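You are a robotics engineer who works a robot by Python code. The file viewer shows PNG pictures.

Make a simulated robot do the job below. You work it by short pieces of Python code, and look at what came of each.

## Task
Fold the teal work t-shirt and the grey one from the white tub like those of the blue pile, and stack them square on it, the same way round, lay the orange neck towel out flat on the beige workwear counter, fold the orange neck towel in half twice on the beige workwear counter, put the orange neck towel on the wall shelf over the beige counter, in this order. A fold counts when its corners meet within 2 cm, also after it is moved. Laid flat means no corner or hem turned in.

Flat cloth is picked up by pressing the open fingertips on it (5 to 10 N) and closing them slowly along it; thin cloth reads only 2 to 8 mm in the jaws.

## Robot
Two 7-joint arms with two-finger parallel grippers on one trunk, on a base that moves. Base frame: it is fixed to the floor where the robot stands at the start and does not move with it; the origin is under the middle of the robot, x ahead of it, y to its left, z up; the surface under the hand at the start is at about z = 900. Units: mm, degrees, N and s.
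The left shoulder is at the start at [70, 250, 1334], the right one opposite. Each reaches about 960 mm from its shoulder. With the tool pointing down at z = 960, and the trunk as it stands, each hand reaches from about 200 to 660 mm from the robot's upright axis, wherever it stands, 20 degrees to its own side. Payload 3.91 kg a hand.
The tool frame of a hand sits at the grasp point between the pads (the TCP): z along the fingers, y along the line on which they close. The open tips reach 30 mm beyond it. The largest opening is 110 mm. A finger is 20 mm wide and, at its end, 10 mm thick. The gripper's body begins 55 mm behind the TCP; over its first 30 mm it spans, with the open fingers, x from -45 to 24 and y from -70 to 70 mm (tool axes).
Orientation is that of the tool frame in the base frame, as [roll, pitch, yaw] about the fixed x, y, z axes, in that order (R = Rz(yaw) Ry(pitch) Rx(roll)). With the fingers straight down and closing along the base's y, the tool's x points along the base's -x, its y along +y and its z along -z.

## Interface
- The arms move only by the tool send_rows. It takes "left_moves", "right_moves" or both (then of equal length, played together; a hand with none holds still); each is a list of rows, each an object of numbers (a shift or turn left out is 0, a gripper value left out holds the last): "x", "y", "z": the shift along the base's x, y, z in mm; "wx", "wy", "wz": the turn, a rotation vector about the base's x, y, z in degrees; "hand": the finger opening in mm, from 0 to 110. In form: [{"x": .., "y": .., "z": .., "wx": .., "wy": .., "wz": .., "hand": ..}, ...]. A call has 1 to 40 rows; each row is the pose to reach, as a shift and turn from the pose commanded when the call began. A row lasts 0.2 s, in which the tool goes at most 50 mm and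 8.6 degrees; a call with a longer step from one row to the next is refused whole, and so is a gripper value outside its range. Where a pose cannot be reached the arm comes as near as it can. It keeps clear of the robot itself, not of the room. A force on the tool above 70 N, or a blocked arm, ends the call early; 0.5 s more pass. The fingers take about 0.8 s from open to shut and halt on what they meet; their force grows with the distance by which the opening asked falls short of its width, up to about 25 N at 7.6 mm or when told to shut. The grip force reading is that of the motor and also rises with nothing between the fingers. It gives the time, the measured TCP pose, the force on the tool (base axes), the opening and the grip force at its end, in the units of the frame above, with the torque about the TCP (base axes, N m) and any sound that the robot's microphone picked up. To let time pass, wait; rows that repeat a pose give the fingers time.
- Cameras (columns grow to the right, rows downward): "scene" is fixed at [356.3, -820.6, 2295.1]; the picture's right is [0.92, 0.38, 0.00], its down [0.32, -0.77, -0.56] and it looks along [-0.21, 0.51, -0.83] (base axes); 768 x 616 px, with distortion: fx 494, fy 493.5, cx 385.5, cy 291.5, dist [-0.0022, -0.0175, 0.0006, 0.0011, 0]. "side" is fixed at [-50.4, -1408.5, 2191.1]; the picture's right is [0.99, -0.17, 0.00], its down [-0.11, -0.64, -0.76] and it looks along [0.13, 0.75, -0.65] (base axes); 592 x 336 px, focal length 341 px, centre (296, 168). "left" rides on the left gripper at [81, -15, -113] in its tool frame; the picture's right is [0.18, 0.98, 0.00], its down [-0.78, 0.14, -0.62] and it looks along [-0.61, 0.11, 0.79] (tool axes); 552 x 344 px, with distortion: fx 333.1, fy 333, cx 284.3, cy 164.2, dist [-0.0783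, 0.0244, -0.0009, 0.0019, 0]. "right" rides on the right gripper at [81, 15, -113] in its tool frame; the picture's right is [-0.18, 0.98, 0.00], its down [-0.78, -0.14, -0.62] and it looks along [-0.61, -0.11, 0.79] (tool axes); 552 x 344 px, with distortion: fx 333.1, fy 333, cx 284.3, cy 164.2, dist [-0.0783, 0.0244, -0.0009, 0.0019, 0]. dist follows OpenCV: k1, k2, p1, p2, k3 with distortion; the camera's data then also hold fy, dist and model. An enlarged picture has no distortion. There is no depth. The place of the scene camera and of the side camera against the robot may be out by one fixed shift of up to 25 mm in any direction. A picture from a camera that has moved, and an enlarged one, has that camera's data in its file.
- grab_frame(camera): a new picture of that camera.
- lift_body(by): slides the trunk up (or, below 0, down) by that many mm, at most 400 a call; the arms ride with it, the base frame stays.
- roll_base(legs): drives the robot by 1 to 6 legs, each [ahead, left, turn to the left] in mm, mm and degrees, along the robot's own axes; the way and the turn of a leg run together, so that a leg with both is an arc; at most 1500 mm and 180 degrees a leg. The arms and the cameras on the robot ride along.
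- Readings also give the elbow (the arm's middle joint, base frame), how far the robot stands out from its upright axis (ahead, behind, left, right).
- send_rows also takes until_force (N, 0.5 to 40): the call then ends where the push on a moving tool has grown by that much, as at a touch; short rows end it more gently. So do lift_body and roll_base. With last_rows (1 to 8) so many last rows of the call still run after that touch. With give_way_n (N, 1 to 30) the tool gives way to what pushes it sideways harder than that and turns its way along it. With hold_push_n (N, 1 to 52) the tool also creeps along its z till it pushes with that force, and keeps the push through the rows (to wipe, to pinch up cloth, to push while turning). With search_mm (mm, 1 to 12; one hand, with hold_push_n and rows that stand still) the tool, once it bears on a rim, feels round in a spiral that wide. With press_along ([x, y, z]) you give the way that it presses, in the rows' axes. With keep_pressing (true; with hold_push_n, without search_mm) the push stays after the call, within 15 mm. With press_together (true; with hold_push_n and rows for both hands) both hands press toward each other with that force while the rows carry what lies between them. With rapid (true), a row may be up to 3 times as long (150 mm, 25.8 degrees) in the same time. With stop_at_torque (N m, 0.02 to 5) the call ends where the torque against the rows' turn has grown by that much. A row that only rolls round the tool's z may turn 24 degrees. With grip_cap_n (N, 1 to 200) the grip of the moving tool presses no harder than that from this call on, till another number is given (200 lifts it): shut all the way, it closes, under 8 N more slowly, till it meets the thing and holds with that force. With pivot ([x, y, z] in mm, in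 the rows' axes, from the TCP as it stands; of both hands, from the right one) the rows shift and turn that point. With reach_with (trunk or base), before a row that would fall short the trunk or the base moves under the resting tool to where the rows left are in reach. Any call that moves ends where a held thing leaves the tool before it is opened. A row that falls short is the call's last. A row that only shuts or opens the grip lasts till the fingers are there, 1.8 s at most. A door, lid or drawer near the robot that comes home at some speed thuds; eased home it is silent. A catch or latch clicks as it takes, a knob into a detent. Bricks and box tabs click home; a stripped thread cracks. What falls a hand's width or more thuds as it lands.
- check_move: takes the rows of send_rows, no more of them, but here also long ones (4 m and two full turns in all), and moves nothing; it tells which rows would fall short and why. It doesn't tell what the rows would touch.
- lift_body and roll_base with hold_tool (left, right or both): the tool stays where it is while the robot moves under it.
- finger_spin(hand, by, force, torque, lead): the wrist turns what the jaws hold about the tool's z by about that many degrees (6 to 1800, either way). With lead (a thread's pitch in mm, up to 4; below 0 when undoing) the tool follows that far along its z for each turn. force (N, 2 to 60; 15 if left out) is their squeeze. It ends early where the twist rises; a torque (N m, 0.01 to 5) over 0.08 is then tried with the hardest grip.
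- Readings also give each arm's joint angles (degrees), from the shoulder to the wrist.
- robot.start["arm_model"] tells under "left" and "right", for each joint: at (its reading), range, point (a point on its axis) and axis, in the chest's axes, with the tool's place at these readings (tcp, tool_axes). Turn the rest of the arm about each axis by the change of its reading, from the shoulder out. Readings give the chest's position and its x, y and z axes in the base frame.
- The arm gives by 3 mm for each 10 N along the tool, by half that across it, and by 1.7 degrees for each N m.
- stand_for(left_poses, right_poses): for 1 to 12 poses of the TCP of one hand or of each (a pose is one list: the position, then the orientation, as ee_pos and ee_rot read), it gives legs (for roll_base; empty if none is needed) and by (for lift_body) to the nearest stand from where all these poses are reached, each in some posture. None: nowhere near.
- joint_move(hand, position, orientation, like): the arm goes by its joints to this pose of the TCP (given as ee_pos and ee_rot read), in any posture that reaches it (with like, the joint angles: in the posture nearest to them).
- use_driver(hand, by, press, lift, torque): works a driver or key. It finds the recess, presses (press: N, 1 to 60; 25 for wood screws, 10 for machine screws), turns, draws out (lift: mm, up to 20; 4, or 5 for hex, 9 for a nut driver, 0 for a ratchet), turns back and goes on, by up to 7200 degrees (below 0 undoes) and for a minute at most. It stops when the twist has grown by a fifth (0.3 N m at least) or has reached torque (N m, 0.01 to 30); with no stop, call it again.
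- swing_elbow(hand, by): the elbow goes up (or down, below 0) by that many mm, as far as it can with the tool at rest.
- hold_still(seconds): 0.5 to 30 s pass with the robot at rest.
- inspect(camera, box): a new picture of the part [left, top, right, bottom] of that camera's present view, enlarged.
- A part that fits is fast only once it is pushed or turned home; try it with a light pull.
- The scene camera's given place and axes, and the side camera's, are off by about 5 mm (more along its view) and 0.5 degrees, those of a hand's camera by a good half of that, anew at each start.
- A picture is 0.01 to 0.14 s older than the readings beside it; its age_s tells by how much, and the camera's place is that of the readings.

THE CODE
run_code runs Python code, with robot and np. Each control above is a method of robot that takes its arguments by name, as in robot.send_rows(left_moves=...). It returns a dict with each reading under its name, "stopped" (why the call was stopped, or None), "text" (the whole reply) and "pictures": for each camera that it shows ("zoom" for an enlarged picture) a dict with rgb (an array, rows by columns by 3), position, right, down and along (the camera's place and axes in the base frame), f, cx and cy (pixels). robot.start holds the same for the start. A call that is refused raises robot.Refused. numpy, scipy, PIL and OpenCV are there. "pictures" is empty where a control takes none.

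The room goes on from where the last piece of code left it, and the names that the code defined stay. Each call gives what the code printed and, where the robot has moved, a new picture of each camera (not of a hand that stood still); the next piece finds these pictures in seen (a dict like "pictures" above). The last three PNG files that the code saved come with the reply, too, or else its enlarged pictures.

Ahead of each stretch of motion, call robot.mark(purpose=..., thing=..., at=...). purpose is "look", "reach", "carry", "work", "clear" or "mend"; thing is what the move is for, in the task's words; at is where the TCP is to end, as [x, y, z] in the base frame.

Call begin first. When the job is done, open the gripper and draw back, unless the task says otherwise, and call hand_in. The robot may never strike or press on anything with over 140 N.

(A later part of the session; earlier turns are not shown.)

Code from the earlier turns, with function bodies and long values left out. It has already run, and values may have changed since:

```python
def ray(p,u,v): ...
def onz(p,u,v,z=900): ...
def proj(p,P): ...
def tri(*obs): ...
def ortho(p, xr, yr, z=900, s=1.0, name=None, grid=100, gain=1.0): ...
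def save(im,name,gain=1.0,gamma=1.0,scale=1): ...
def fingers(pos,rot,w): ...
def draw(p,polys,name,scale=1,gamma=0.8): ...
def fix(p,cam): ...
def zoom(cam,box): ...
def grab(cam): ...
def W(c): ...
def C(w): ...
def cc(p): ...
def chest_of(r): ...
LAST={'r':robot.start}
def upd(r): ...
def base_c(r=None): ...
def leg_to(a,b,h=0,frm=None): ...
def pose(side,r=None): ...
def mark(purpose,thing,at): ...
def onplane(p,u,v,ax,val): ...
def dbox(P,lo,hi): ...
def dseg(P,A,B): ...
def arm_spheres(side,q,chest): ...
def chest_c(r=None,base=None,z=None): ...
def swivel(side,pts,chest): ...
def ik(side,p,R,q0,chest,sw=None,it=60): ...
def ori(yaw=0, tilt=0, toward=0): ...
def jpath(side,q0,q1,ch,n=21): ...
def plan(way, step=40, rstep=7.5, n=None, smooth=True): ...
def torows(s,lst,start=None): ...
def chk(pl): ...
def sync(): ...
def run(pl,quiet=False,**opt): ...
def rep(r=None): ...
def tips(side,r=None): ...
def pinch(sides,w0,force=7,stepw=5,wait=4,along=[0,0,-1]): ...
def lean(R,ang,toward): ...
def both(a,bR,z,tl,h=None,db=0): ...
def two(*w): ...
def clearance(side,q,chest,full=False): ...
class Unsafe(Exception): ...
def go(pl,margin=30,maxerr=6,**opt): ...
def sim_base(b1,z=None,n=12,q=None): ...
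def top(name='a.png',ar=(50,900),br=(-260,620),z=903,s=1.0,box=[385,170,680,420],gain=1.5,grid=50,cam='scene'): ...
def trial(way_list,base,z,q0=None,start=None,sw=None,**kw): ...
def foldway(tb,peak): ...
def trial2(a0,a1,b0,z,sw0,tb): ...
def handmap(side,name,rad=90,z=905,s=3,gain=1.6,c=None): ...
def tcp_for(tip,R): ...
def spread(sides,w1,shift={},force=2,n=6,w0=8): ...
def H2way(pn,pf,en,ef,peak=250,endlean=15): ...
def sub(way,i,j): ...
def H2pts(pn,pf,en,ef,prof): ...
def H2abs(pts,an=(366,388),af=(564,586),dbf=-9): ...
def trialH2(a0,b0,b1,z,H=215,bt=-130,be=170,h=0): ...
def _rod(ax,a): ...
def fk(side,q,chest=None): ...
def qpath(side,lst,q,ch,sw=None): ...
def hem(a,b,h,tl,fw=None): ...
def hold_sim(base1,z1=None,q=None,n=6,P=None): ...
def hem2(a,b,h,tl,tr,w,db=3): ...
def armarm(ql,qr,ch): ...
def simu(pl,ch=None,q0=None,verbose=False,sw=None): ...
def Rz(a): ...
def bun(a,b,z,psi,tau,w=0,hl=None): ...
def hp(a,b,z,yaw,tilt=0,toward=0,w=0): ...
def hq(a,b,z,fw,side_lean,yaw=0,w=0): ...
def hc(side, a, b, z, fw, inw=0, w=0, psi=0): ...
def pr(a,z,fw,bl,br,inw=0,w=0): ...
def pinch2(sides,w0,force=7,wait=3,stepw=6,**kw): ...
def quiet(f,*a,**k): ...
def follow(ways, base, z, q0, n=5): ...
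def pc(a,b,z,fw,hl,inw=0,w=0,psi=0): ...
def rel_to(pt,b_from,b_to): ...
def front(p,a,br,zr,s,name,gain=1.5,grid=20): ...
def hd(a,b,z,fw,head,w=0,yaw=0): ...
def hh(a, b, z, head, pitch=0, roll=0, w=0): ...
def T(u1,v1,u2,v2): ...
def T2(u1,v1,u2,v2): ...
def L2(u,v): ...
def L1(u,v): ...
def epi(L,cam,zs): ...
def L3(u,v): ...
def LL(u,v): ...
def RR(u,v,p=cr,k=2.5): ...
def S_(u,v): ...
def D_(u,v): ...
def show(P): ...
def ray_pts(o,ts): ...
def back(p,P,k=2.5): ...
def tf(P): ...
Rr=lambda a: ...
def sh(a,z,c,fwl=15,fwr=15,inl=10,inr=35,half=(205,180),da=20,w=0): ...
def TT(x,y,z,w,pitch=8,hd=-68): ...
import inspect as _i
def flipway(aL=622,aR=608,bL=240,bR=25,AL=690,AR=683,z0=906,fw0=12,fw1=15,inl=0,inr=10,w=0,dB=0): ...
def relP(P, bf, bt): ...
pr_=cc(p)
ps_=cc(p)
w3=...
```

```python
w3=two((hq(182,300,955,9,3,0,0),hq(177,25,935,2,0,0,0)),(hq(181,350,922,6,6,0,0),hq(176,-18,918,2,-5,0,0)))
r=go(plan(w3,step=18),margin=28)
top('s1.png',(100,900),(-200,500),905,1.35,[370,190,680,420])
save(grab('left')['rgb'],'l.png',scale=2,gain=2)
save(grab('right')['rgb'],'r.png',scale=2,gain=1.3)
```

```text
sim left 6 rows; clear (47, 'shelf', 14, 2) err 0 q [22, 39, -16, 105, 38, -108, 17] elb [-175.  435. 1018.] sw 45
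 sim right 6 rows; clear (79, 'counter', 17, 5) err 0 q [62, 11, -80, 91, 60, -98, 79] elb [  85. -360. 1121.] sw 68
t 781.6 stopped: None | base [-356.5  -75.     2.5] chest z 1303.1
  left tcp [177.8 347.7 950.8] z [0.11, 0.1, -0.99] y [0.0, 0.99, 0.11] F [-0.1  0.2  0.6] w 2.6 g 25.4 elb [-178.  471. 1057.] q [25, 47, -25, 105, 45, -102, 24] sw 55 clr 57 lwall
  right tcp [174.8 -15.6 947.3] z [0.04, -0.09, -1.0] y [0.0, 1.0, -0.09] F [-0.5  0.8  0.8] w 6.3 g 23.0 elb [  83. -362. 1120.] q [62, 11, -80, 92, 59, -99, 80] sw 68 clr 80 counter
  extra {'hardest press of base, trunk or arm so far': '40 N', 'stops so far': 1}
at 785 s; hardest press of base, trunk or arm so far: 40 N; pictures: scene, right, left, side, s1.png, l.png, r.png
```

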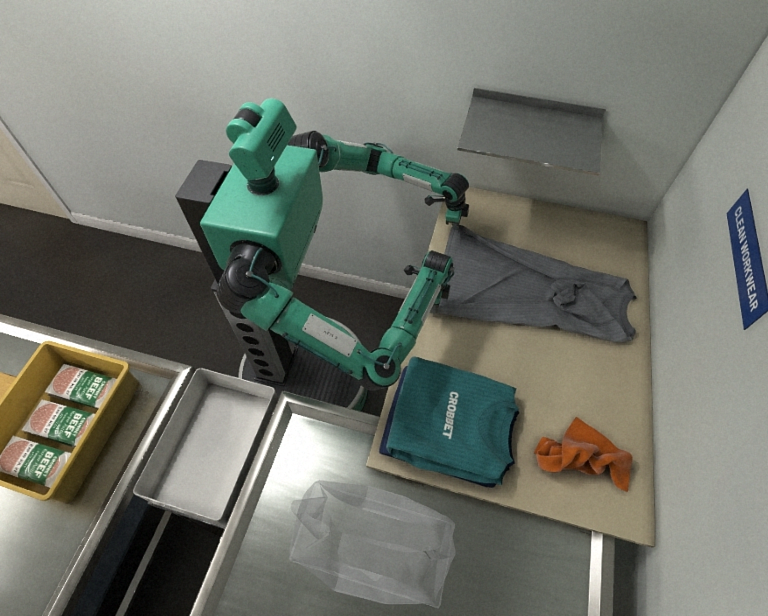

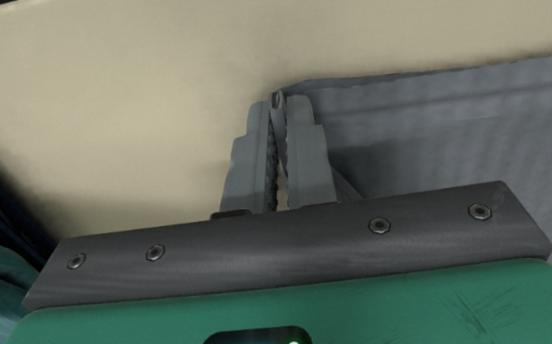

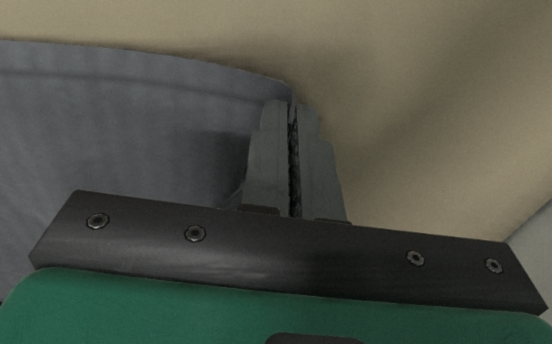

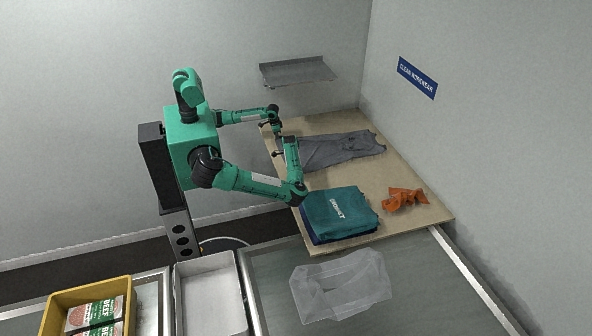

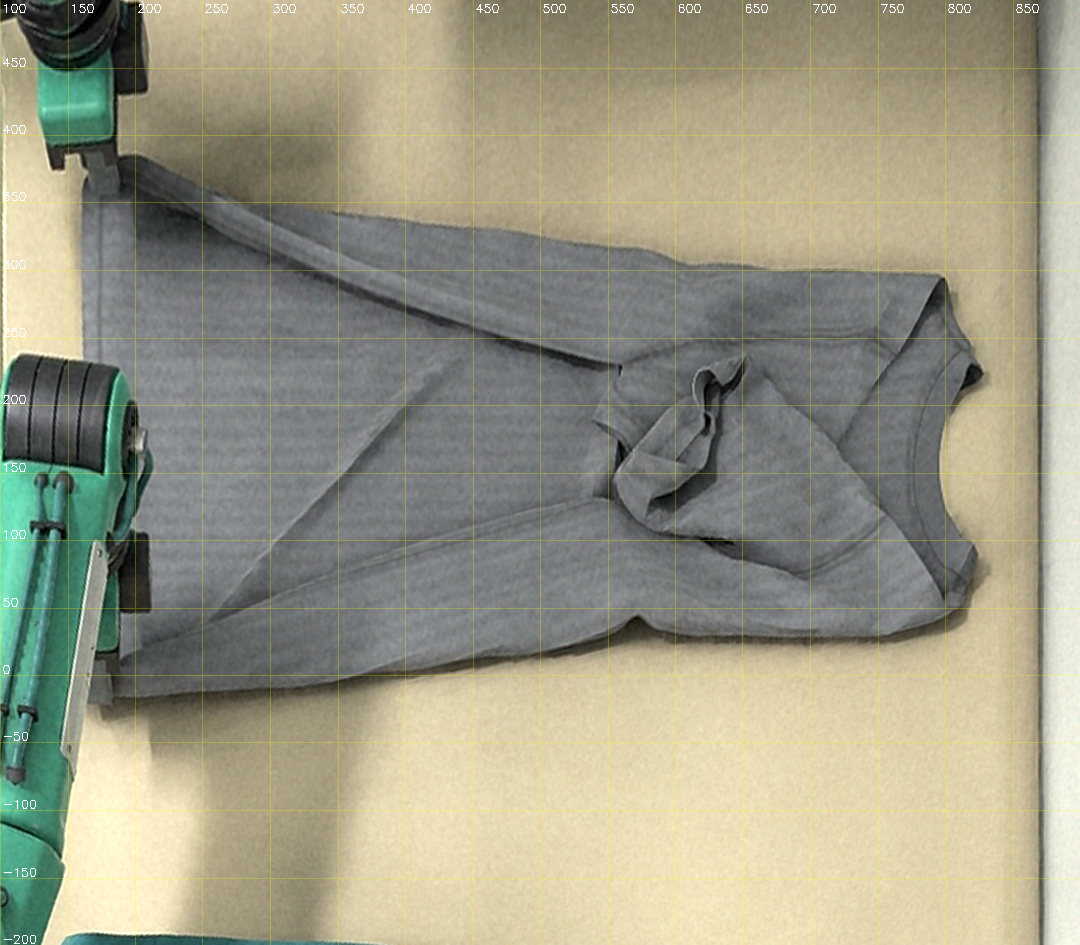

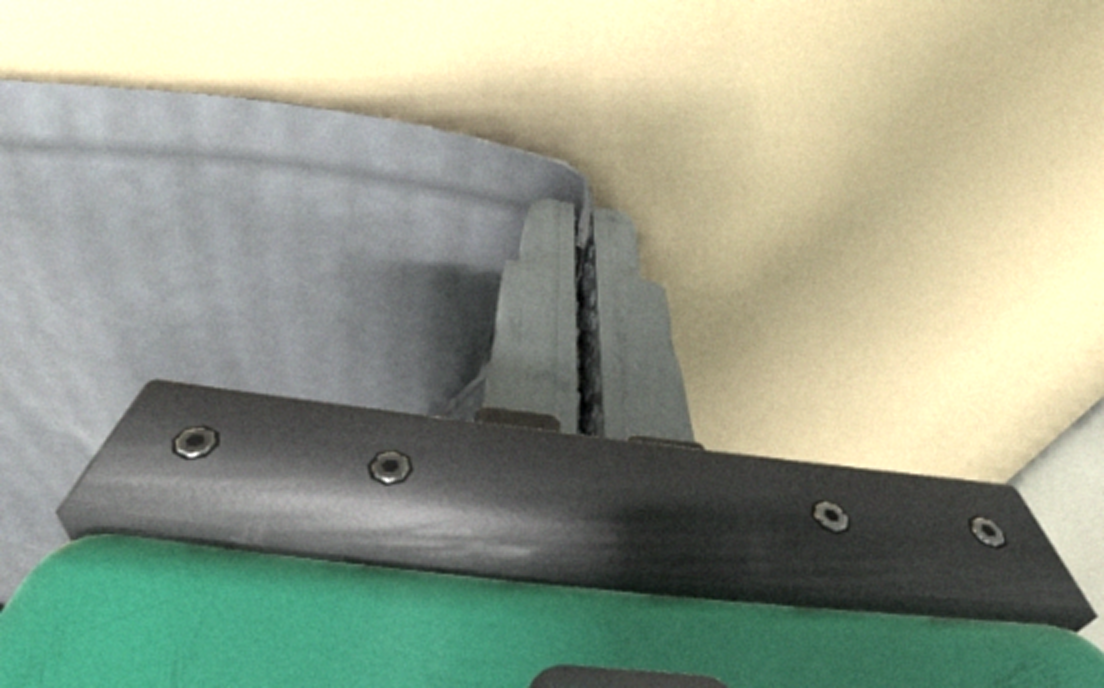

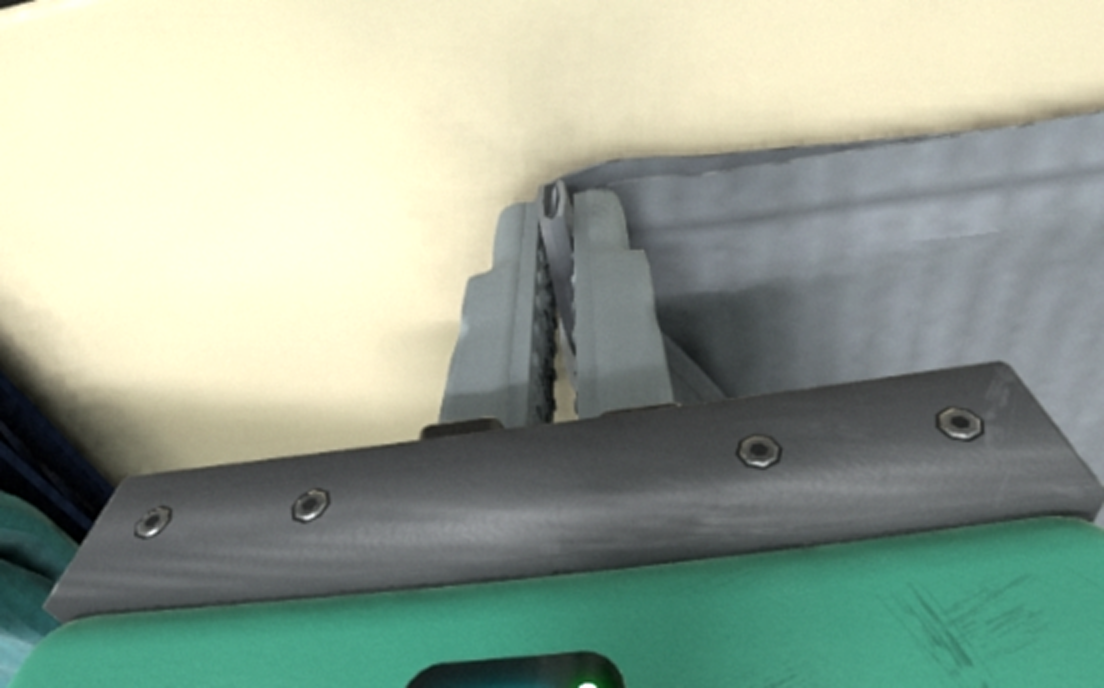

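```python
w3=two((hq(181,330,940,7,5,0,0),hq(176,0,930,2,-3,0,0)),(hq(180,297,952,8,2,0,0),hq(176,25,939,2,0,0,0)),(hq(179,265,940,7,-2,0,0),hq(176,50,932,2,2,0,0)),(hq(178,243,915,5,-4,0,0),hq(176,66,916,2,4,0,0)))
r=go(plan(w3,step=13),margin=28)
top('s1.png',(100,900),(-200,500),905,1.35,[370,190,680,420])
handmap('left','l.png',rad=110,z=908,s=4,gain=2.2,c=(230,230))
handmap('right','r.png',rad=110,z=908,s=4,gain=1.4,c=(230,100))
```

```text
sim left 10 rows; clear (49, 'shelf', 14, 3) err 0 q [26, 37, -26, 107, 48, -104, 31] elb [-152.  424. 1019.] sw 47
 sim right 10 rows; clear (77, 'counter', 18, 9) err 0 q [60, 4, -78, 85, 58, -91, 79] elb [  81. -309. 1110.] sw 63
 arm-arm (44, 18, 17, 9)
t 789.2 stopped: None | base [-356.5  -75.     2.5] chest z 1302.9
  left tcp [175.1 244.1 945.3] z [0.08, -0.07, -0.99] y [-0.0, 1.0, -0.07] F [0.2 0.8 1.1] w 2.6 g 25.0 elb [-151.  436. 1033.] q [27, 40, -30, 108, 50, -102, 33] sw 50 clr 79 counter
  right tcp [174.8  64.6 946.5] z [0.04, 0.07, -1.0] y [-0.0, 1.0, 0.07] F [-0.1  0.   1.3] w 6.3 g 22.8 elb [  81. -311. 1111.] q [61, 4, -78, 85, 58, -91, 80] sw 64 clr 80 counter
  extra {'hardest press of base, trunk or arm so far': '40 N', 'stops so far': 1}
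left tips [177.6 242.1 915.5]
right tips [176.   66.6 916.6]
at 789 s; hardest press of base, trunk or arm so far: 40 N; pictures: scene, right, left, side, s1.png, l.png, r.png
```

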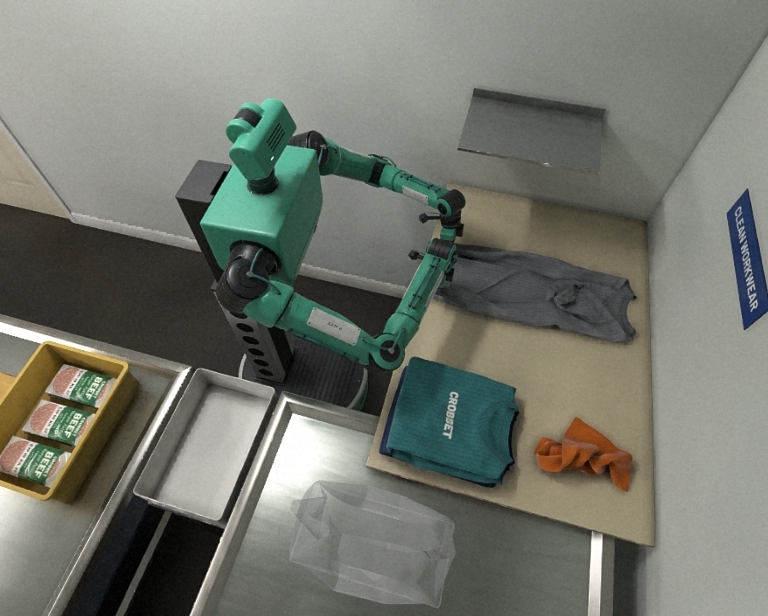

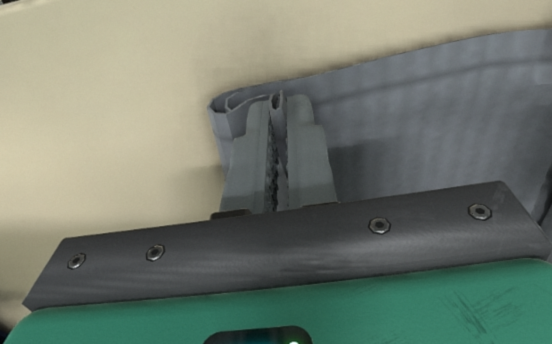

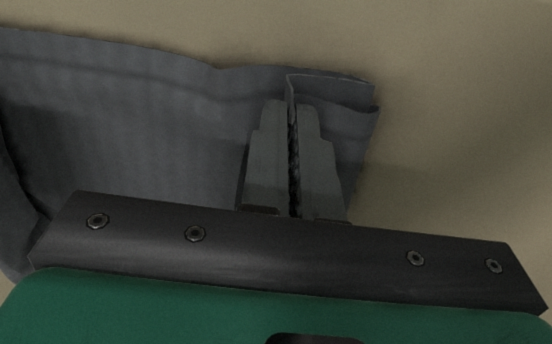

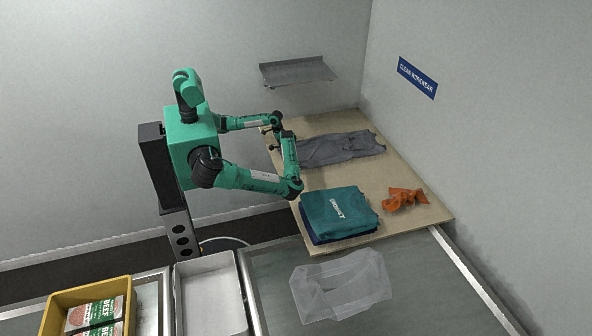

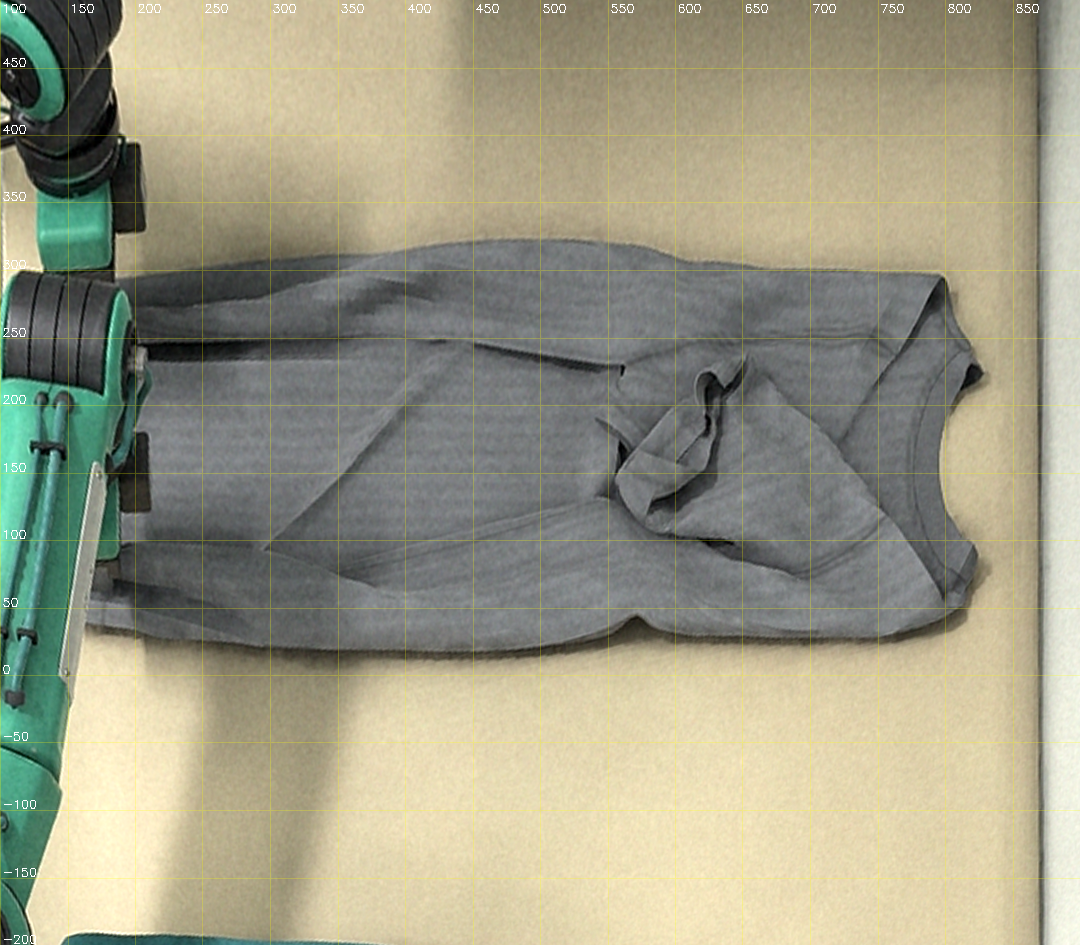

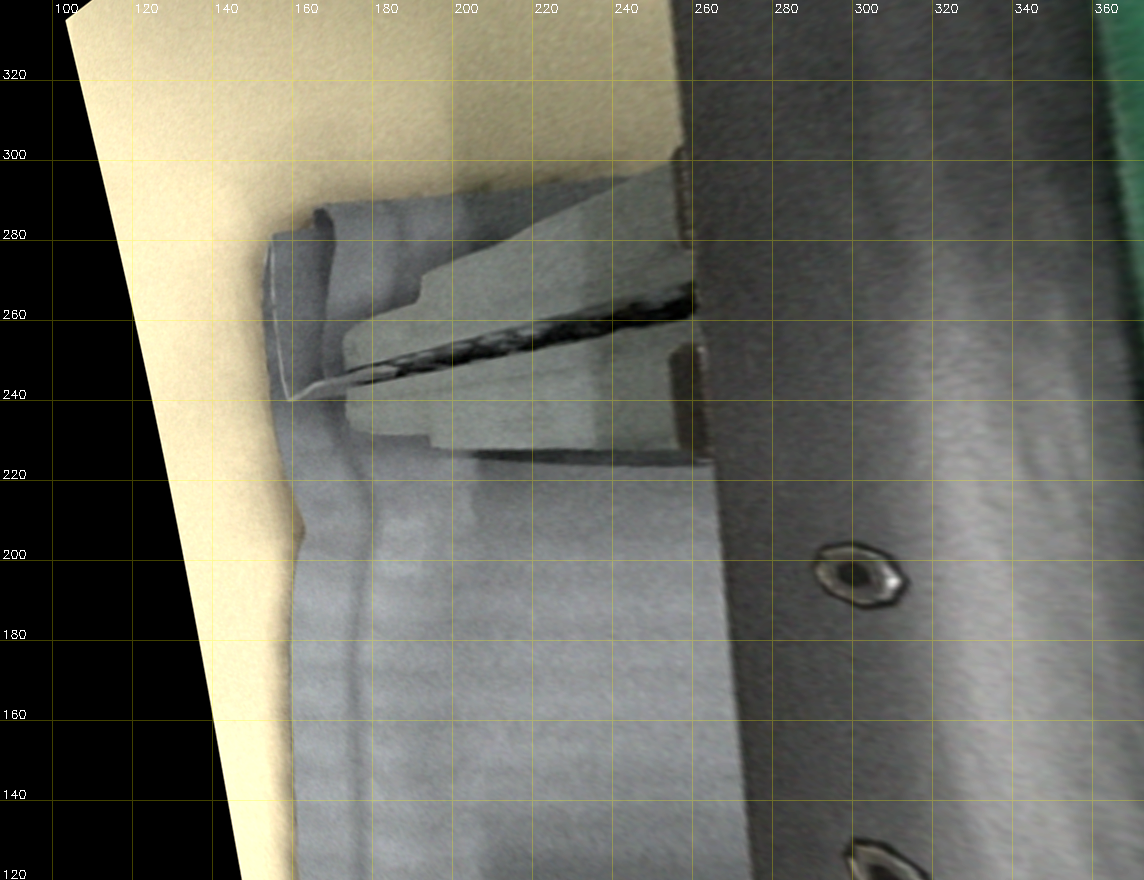

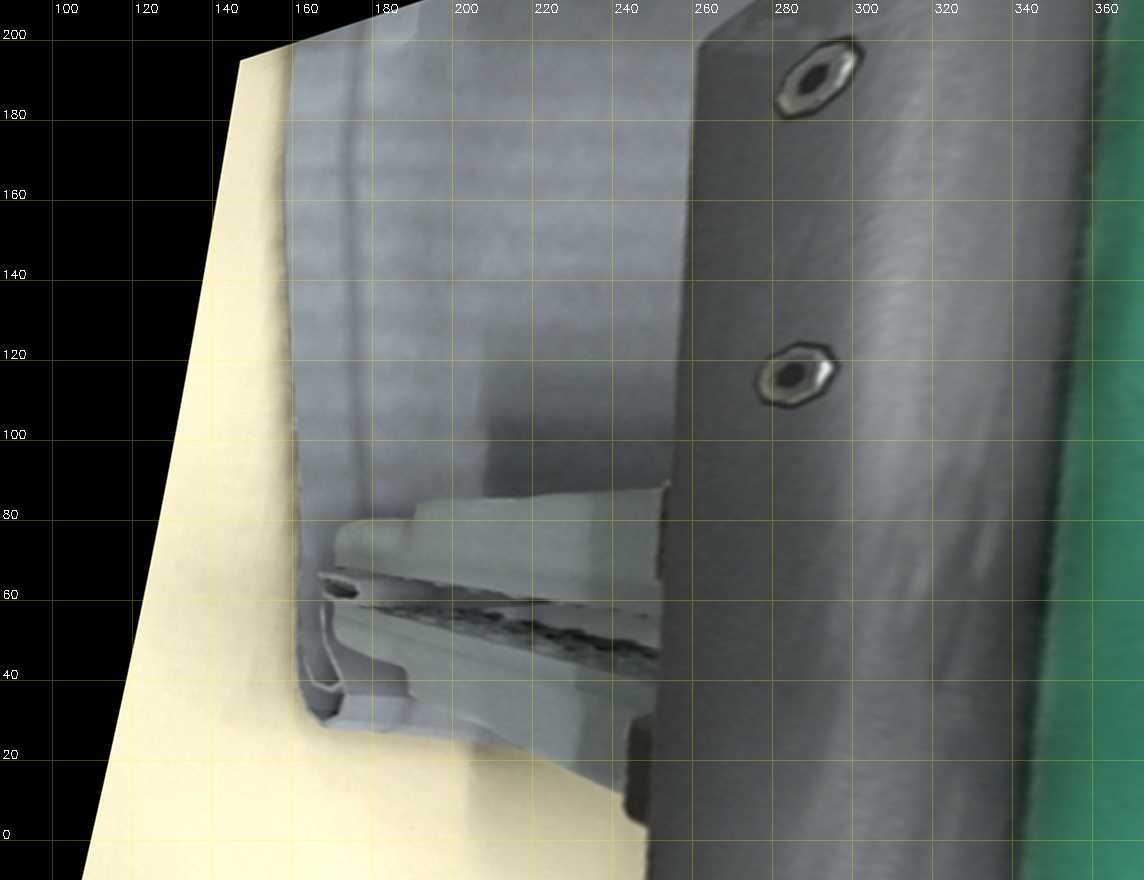

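```python
mark('clear','grey t-shirt',(172,270,960))
r=upd(robot.send_rows(left_moves=[{'z':-2,'hand':22}]*2,right_moves=[{'z':-2,'hand':26}]*2)); sync()
w=two((hq(178,222,914,5,-14,0,22),hq(176,92,916,2,15,0,26)),(hq(178,224,950,8,-14,0,24),hq(176,88,952,2,14,0,28)),(hq(178,262,958,10,2,40,36),hq(175,55,962,4,4,40,36)),(hc('right',176,270,945,10,0,45),hc('right',172,48,948,6,0,45)))
pl=plan(w,step=16); o=simu(pl)
```

```text
sim left 17 rows; clear (60, 'shelf', 14, 7) err 0 q [20, 27, -10, 112, 32, -114, 108] elb [-166.  366.  972.] sw 30
 sim right 17 rows; clear (70, 'counter', 18, 0) err 0 q [73, 6, -90, 90, 67, -88, -2] elb [ 113. -320. 1185.] sw 80
 arm-arm (32, 18, 17, 0)
at 790 s; hardest press of base, trunk or arm so far: 40 N; pictures: scene, right, left, side
```

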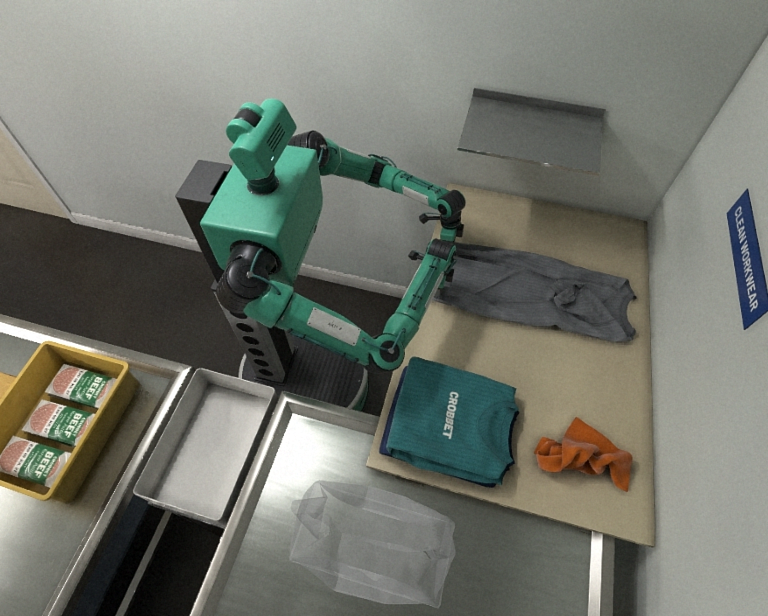

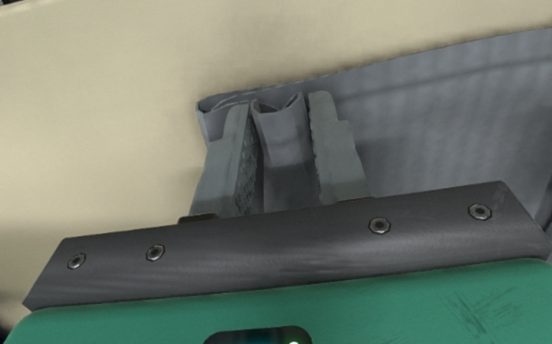

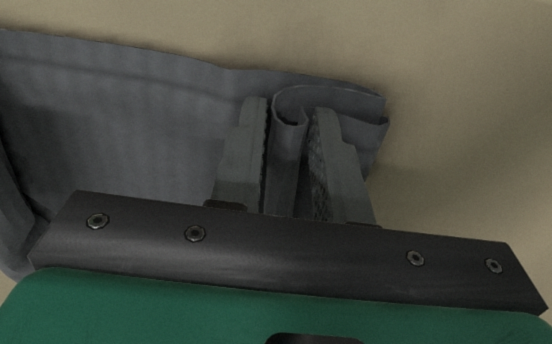

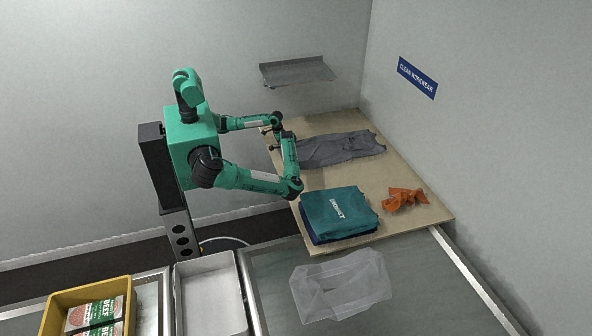

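```python
w=two((hq(178,228,914,5,-10,0,22),hq(176,86,916,2,12,0,26)),(hq(178,229,950,9,-11,0,24),hq(176,84,952,2,12,0,28)),(hq(178,262,956,12,2,40,36),hq(175,55,962,4,4,40,36)),(hc('right',178,268,945,14,0,45),hc('right',172,48,948,6,0,45)))
r=go(plan(w,step=16),margin=28)
top('s1.png',(100,900),(-200,500),905,1.35,[370,190,680,420])
save(grab('left')['rgb'],'l.png',scale=2,gain=2)
save(grab('right')['rgb'],'r.png',scale=2,gain=1.3)
```

```text
sim left 16 rows; clear (63, 'shelf', 14, 6) err 0 q [18, 27, -9, 114, 29, -111, 107] elb [-177.  362.  966.] sw 30
 sim right 16 rows; clear (71, 'counter', 18, 0) err 0 q [73, 6, -90, 90, 67, -88, -2] elb [ 113. -320. 1185.] sw 80
 arm-arm (31, 19, 20, 15)
t 793.8 stopped: None | base [-356.5  -75.1    2.5] chest z 1303.3
  left tcp [171.4 267.9 974.4] z [0.24, 0.0, -0.97] y [-0.97, 0.0, -0.24] F [-0.3  0.3  0.5] w 44.8 g 0.1 elb [-179.  411. 1000.] q [20, 35, -17, 115, 38, -106, 116] sw 41 clr 69 shelf
  right tcp [169.9  48.7 977.4] z [0.1, -0.01, -0.99] y [-0.99, 0.0, -0.1] F [-0.5 -0.3  1. ] w 45.1 g 0.1 elb [ 112. -320. 1186.] q [73, 6, -90, 90, 67, -88, -2] sw 80 clr 109 counter
  extra {'hardest press of base, trunk or arm so far': '40 N', 'stops so far': 1}
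at 794 s; hardest press of base, trunk or arm so far: 40 N; pictures: scene, right, left, side, s1.png, l.png, r.png
```

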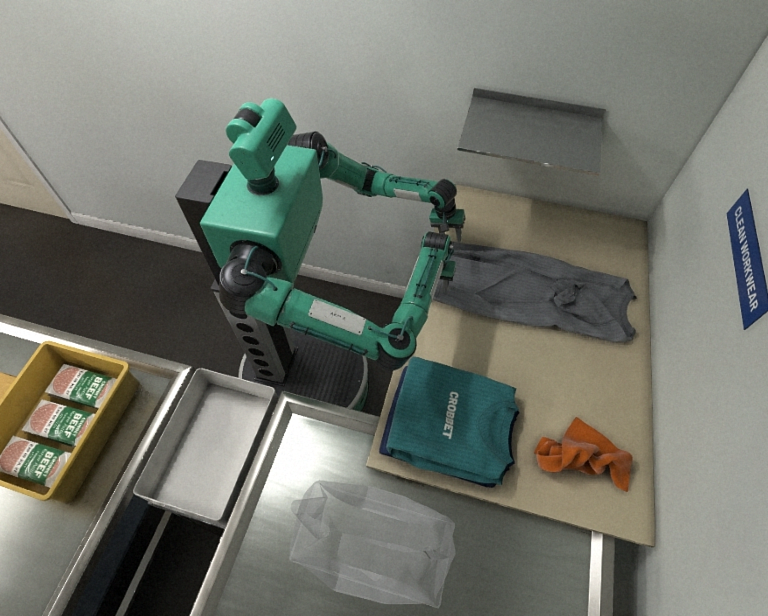

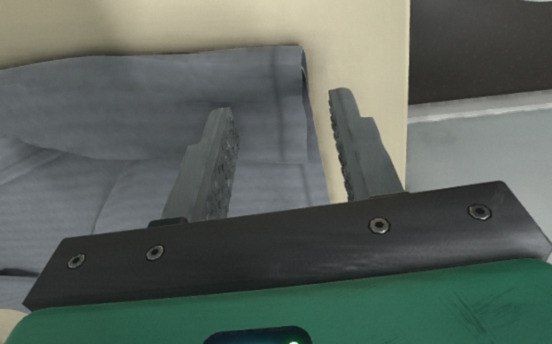

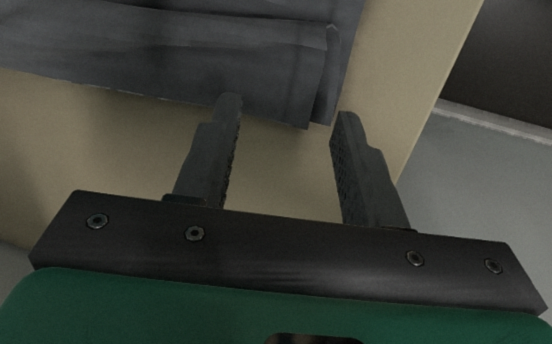

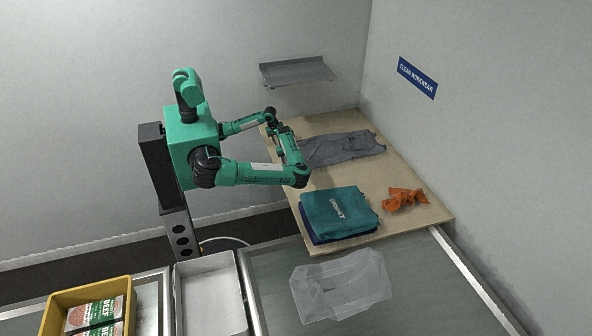

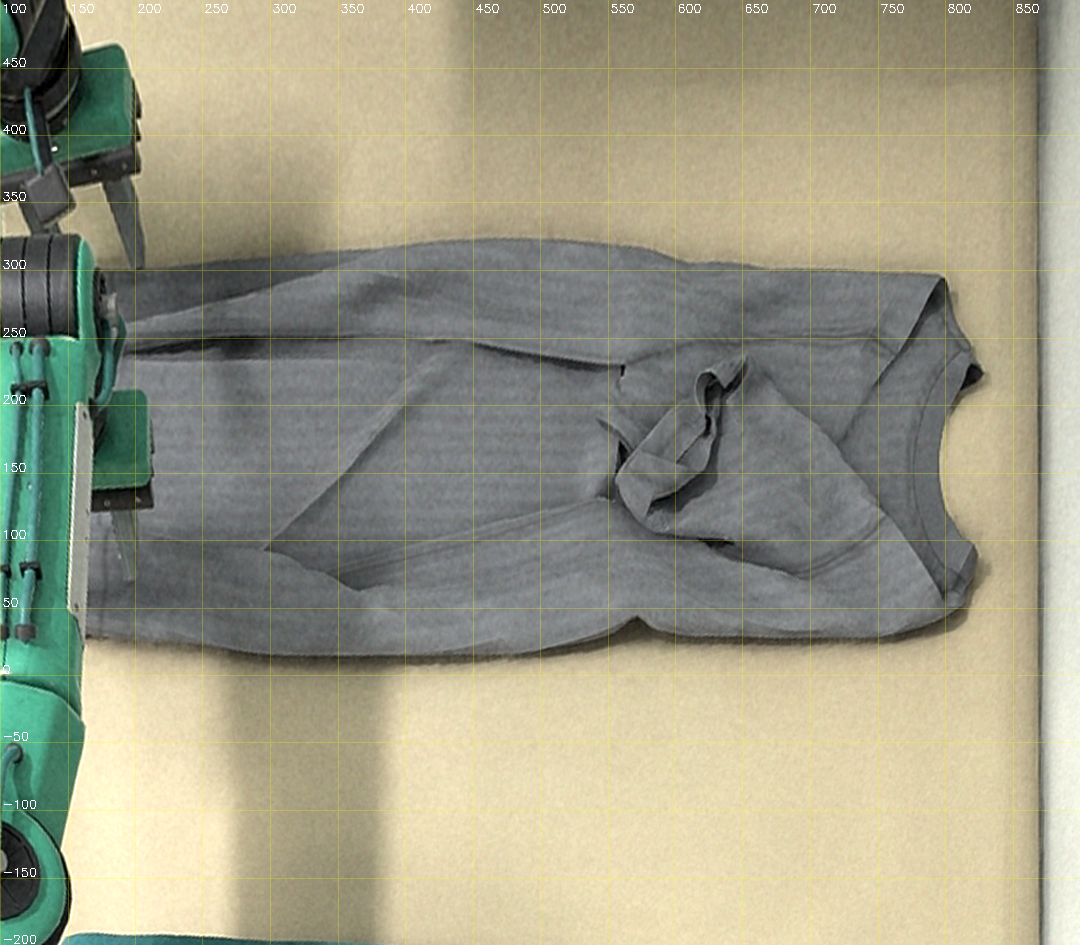

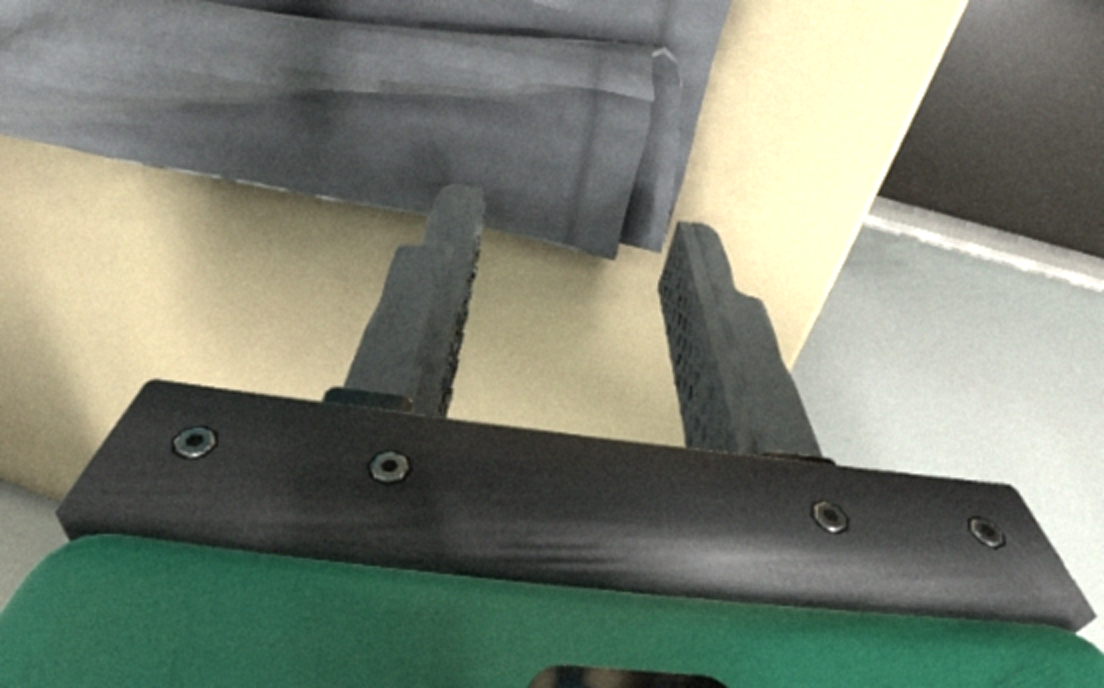

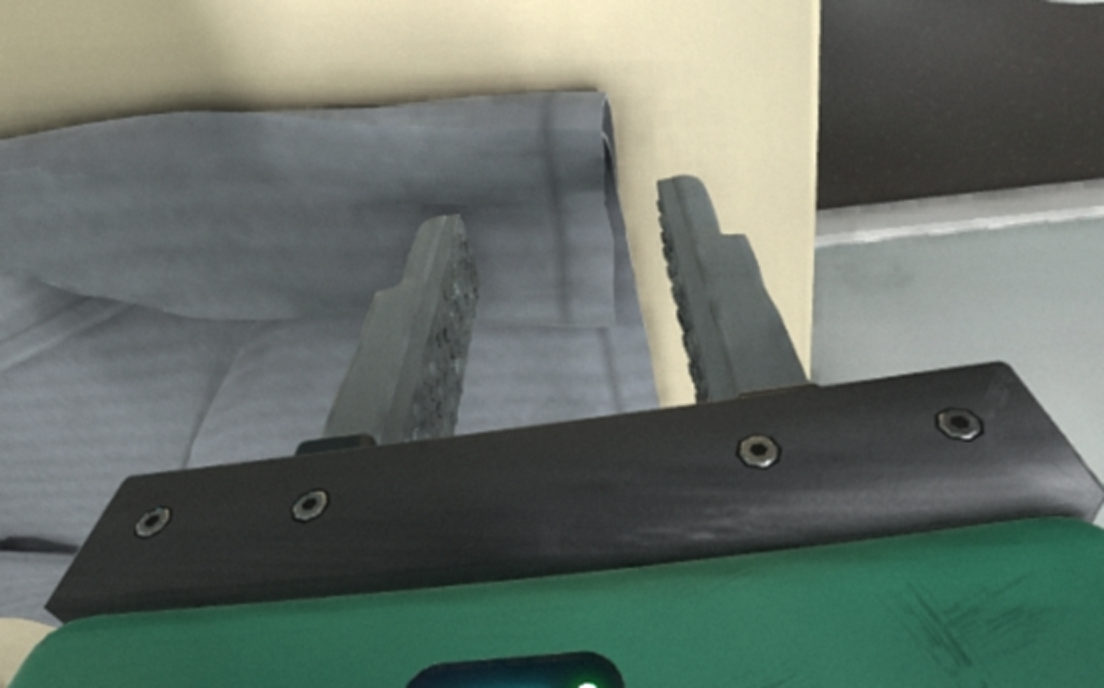

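```python
handmap('left','l.png',rad=80,z=906,s=4,gain=2.2,c=(190,260))
handmap('right','r.png',rad=80,z=906,s=4,gain=1.4,c=(190,60))
b1=base_c()
def HP(a,z,fw,inw,w=0,bl=268,br=50,da=0): return (hc('right',a+da,bl,z,fw,inw,w),hc('right',a,br,z,fw,inw,w))
w0=two(HP(174,903,6,0,45))
w1=two(HP(172,935,12,4),HP(160,985,24,10))
q=trial([w0,w1],b1,1303)
S2=(b1[0]-200,b1[1],b1[2]); sim_base(S2,q=q)
w2=two(HP(-35,1040,22,14),HP(10,1085,12,16))
q=trial([w2],S2,1303,q0=q)
for A3 in (-130,-90):
    S3=(A3,-72,5); sim_base(S3,q=q)
    w3=two(HP(490,1040,-5,14),HP(525,975,-18,8),HP(538,930,-25,3))
    q3=trial([w3],S3,1303,q0=q)
```

```text
left tips [178.6 267.9 945.3]
right tips [172.9  48.5 947.6]
 sim left 2 rows; clear (62, 'counter', 17, 1) err 0 q [21, 34, -19, 106, 39, -107, 114] elb [-171.  401.  996.] sw 41
 sim right 2 rows; clear (62, 'counter', 17, 1) err 0 q [70, 4, -92, 85, 64, -84, -5] elb [  98. -314. 1164.] sw 79
 arm-arm (30, 19, 20, 0)
 sim left 3 rows; clear (83, 'shelf', 14, 1) err 0 q [19, 38, -20, 125, 26, -106, 122] elb [-190.  424. 1007.] sw 44
 sim right 3 rows; clear (88, 'counter', 17, 0) err 0 q [75, 10, -93, 106, 49, -82, 8] elb [ 107. -357. 1196.] sw 82
 arm-arm (30, 19, 20, 0)
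 sim base {'left': (93, 'shelf', 14, np.float64(0.0)), 'right': (126, 'counter', 17, np.float64(0.0))}
 sim left 4 rows; clear (54, 'lwall', 7, 2) err 3 q [60, 48, -53, 112, 55, -114, 136] elb [-262.  473. 1172.] sw 66
 sim right 4 rows; clear (232, 'counter', 18, 0) err 0 q [80, 13, -80, 97, 71, -81, -7] elb [ -85. -374. 1240.] sw 78
 arm-arm (33, 19, 20, 0)
 sim base {'left': (-17, 'strut', 7, np.float64(1.0)), 'right': (211, 'pile', 7, np.float64(0.09))}
 sim left 6 rows; clear (-23, 'strut', 7, 0) err 0 q [69, 18, -65, 39, 66, -110, 103] elb [ 268.  321. 1170.] sw 67
 sim right 6 rows; clear (71, 'counter', 18, 5) err 9 q [75, -15, -83, 15, 92, -97, -54] elb [ 318. -161. 1207.] sw 77
 arm-arm (30, 19, 20, 4)
 sim base {'left': (-27, 'strut', 7, np.float64(1.0)), 'right': (211, 'pile', 7, np.float64(0.09))}
 sim left 6 rows; clear (-23, 'strut', 7, 0) err 0 q [65, 26, -67, 56, 72, -111, 111] elb [ 279.  371. 1158.] sw 70
 sim right 6 rows; clear (69, 'counter', 18, 5) err 0 q [73, -6, -83, 37, 93, -96, -42] elb [ 372. -220. 1189.] sw 76
 arm-arm (30, 19, 20, 4)
at 794 s; hardest press of base, trunk or arm so far: 40 N; pictures: l.png, r.png
```

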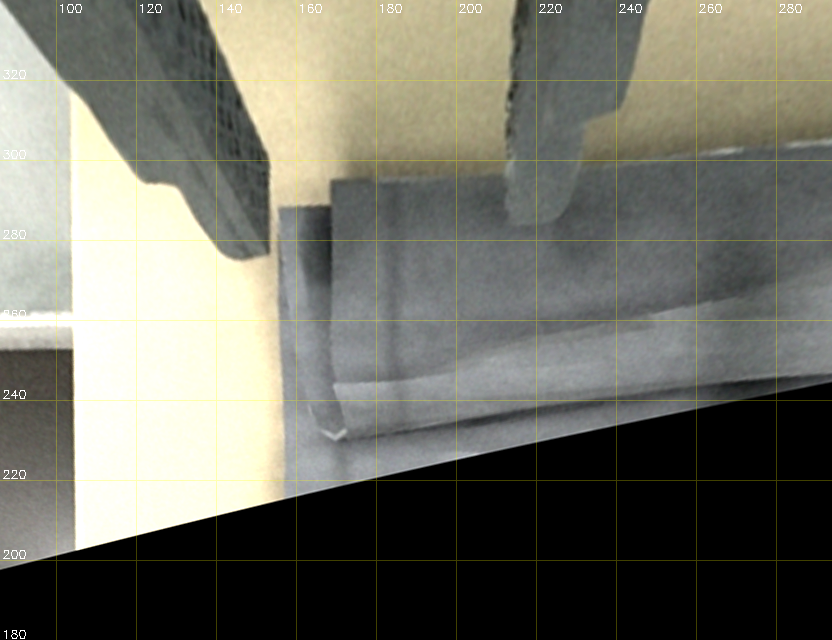

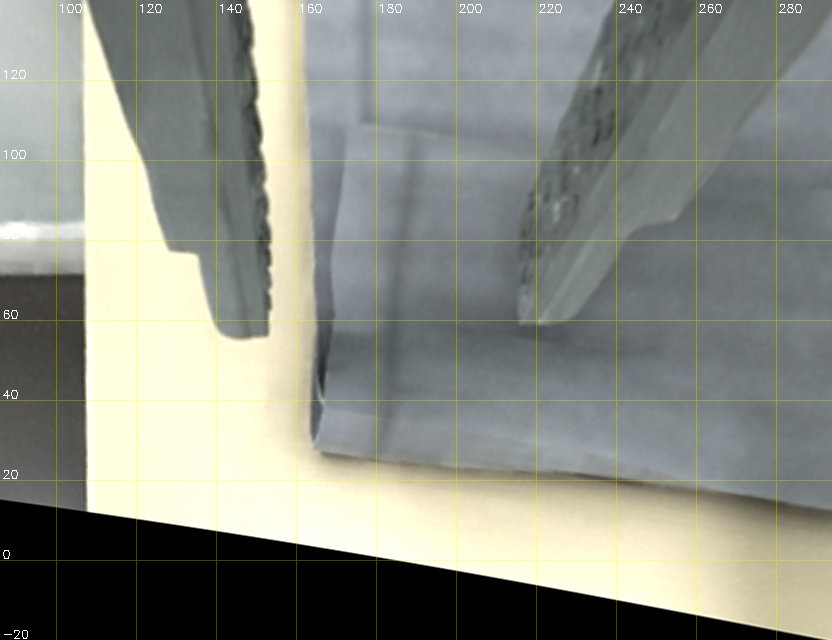

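```python
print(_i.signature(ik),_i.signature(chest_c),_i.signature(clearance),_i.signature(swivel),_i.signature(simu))
qL=np.array(LAST['r']['left_joint angles'],float)
S3=(-95,-72,5)
out=ik('left',*hc('right',480,268,1070,20,15,0)[:2],qL,chest_c(base=S3,z=1330),35); print(out)
```

```text
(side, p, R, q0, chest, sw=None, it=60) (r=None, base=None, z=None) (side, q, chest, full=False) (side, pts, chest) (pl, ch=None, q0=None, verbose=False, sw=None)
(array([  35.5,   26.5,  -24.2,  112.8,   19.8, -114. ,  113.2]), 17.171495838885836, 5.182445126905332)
at 794 s; hardest press of base, trunk or arm so far: 40 N; pictures: none, as the robot has not moved
```

```python
res=[]
for zc in (1303,1340,1380):
  for aa in (470,510):
    for zt in (1060,1085):
      for fw in (15,28,40):
        for sw in (25,35,45):
            ch=chest_c(base=S3,z=zc)
            q,e1,e2=ik('left',*hc('right',aa,268,zt,fw,15,0)[:2],qL,ch,sw)
            if e1>1 or e2>1: continue
            cl=min(clearance('left',q,chest_c(base=(A,-73,4),z=zc))[0] for A in (-95,-150,-220,-300,-400))
            res.append((round(cl),zc,aa,zt,fw,sw,np.round(q).astype(int).tolist(),clearance('left',q,ch)))
res.sort(key=lambda x:-x[0])
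for x in res[:25]: print(x)
```

```text
(80, 1380, 470, 1060, 40, 35, [17, 29, -22, 121, 5, -93, 118], (71.48073982690181, 'shelf', 14))
(80, 1380, 510, 1060, 40, 35, [22, 27, -24, 114, 5, -91, 117], (71.48108035664482, 'shelf', 14))
(72, 1303, 510, 1060, 40, 45, [34, 35, -31, 118, 16, -100, 125], (70.83082243300217, 'shelf', 12))
(72, 1380, 510, 1060, 28, 25, [25, 19, -18, 109, 5, -104, 105], (65.28359924348771, 'shelf', 14))
(71, 1340, 470, 1060, 40, 45, [25, 37, -29, 124, 13, -97, 126], (66.6071774628198, 'shelf', 12))
(71, 1340, 510, 1060, 40, 45, [30, 35, -31, 117, 13, -95, 125], (65.93570506269096, 'shelf', 12))
(70, 1340, 510, 1060, 28, 35, [32, 26, -25, 111, 14, -108, 114], (63.899509103909665, 'shelf', 12))
(69, 1340, 470, 1060, 28, 35, [28, 28, -23, 118, 14, -111, 115], (64.74931699637304, 'shelf', 12))
(69, 1380, 470, 1060, 28, 25, [21, 20, -16, 116, 5, -107, 106], (65.28592726120232, 'shelf', 14))
(66, 1340, 510, 1085, 40, 35, [28, 28, -23, 118, 9, -100, 116], (59.6918944083215, 'shelf', 20))
(66, 1380, 470, 1060, 28, 35, [24, 28, -23, 116, 12, -105, 115], (59.96715464468093, 'shelf', 12))
(66, 1380, 470, 1085, 40, 35, [19, 29, -22, 123, 6, -97, 117], (59.69223674371237, 'shelf', 20))
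(66, 1380, 510, 1085, 40, 25, [21, 20, -16, 116, 1, -95, 108], (59.6943072593388, 'shelf', 20))
(66, 1380, 510, 1085, 40, 35, [24, 27, -23, 116, 7, -95, 117], (59.69226220639857, 'shelf', 20))
(65, 1380, 470, 1060, 40, 25, [14, 21, -15, 121, 0, -94, 109], (68.31255894636229, 'counter', 7))
(65, 1380, 470, 1060, 40, 45, [21, 36, -30, 121, 9, -92, 127], (60.75954210852525, 'shelf', 12))
(65, 1380, 470, 1085, 40, 25, [16, 21, -15, 123, 1, -97, 108], (59.685156174863735, 'shelf', 20))
(65, 1380, 510, 1060, 28, 35, [28, 26, -25, 109, 12, -103, 114], (59.445953703413295, 'shelf', 12))
(65, 1380, 510, 1060, 40, 25, [19, 20, -17, 114, 0, -92, 109], (66.09351502089035, 'counter', 7))
(65, 1380, 510, 1060, 40, 45, [26, 34, -32, 114, 10, -90, 126], (60.41532289153105, 'shelf', 12))
(64, 1303, 470, 1060, 40, 45, [29, 37, -28, 125, 16, -102, 126], (63.81528868848045, 'counter', 7))
(61, 1340, 510, 1060, 40, 35, [26, 28, -23, 117, 8, -97, 117], (60.90480758599665, 'counter', 7))
(60, 1340, 470, 1085, 40, 35, [24, 29, -21, 125, 9, -103, 117], (59.69193976184086, 'shelf', 20))
(59, 1303, 470, 1060, 28, 45, [37, 35, -30, 119, 25, -112, 124], (53.403500309535815, 'shelf', 12))
(59, 1303, 510, 1060, 28, 45, [41, 33, -32, 112, 25, -109, 122], (52.93072585506437, 'shelf', 12))
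at 794 s; hardest press of base, trunk or arm so far: 40 N; pictures: none, as the robot has not moved
```

```python
def HP(a,z,fw,inw,w=0,bl=270,br=48,da=-7): return (hc('right',a+da,bl,z,fw,inw,w),hc('right',a,br,z,fw,inw,w))
b1=base_c()
w0=two(HP(183,903,6,0,47))
w1=two(HP(186,935,13,4),HP(222,1003,30,15))
q=trial([w0,w1],b1,1303)
ch=chest_c(base=b1,z=1363)
qq,e1,e2=ik('left',*hc('right',215,270,1063,30,15,0)[:2],q['left'],ch,32); print(qq,e1,e2)
q['left']=qq
S2=(b1[0]-210,b1[1],b1[2]); sim_base(S2,z=1363,q=q)
for S3 in ((-100,-72,3),(-90,-72,5)):
    print(S3); sim_base(S3,z=1363,q=q)
    for zc in (1363,):
        w3=two(HP(505,1020,14,13),HP(524,970,-6,8),HP(533,928,-22,3))
        q3=trial([w3],S3,zc,q0=q)
```

```text
sim left 2 rows; clear (62, 'counter', 17, 1) err 0 q [21, 34, -19, 106, 39, -107, 113] elb [-170.  402.  997.] sw 41
 sim right 2 rows; clear (62, 'counter', 17, 1) err 0 q [70, 4, -92, 84, 64, -84, -6] elb [  99. -315. 1165.] sw 80
 arm-arm (32, 19, 20, 0)
 sim left 4 rows; clear (82, 'shelf', 14, 1) err 0 q [25, 36, -25, 119, 18, -104, 122] elb [-151.  411. 1013.] sw 43
 sim right 4 rows; clear (85, 'counter', 17, 0) err 0 q [75, 14, -91, 102, 44, -74, 2] elb [ 107. -379. 1204.] sw 82
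 arm-arm (33, 19, 20, 0)
[  21.5   27.   -16.8  119.2   10.2 -106.5  111.7] 0.1136669116279823 0.007982322510668964
 sim base {'left': (64, 'shelf', 20, np.float64(0.0)), 'right': (194, 'counter', 17, np.float64(0.0))}
(-100, -72, 3)
 sim base {'left': (56, 'shelf', 14, np.float64(1.0)), 'right': (194, 'counter', 17, np.float64(0.0))}
 sim left 8 rows; clear (23, 'shelf', 4, 7) err 6 q [50, 22, -39, 57, 45, -114, 104] elb [ 245.  334. 1133.] sw 45
 sim right 8 rows; clear (71, 'counter', 18, 7) err 0 q [70, -13, -86, 24, 90, -90, -50] elb [ 336. -186. 1230.] sw 77
 arm-arm (33, 19, 20, 5)
(-90, -72, 5)
 sim base {'left': (41, 'shelf', 14, np.float64(1.0)), 'right': (194, 'counter', 17, np.float64(0.0))}
 sim left 8 rows; clear (21, 'shelf', 4, 7) err 6 q [50, 20, -41, 57, 45, -114, 104] elb [ 246.  336. 1133.] sw 46
 sim right 8 rows; clear (71, 'counter', 18, 7) err 0 q [69, -6, -86, 36, 91, -89, -43] elb [ 363. -219. 1223.] sw 78
 arm-arm (33, 19, 20, 5)
at 794 s; hardest press of base, trunk or arm so far: 40 N; pictures: none, as the robot has not moved
```

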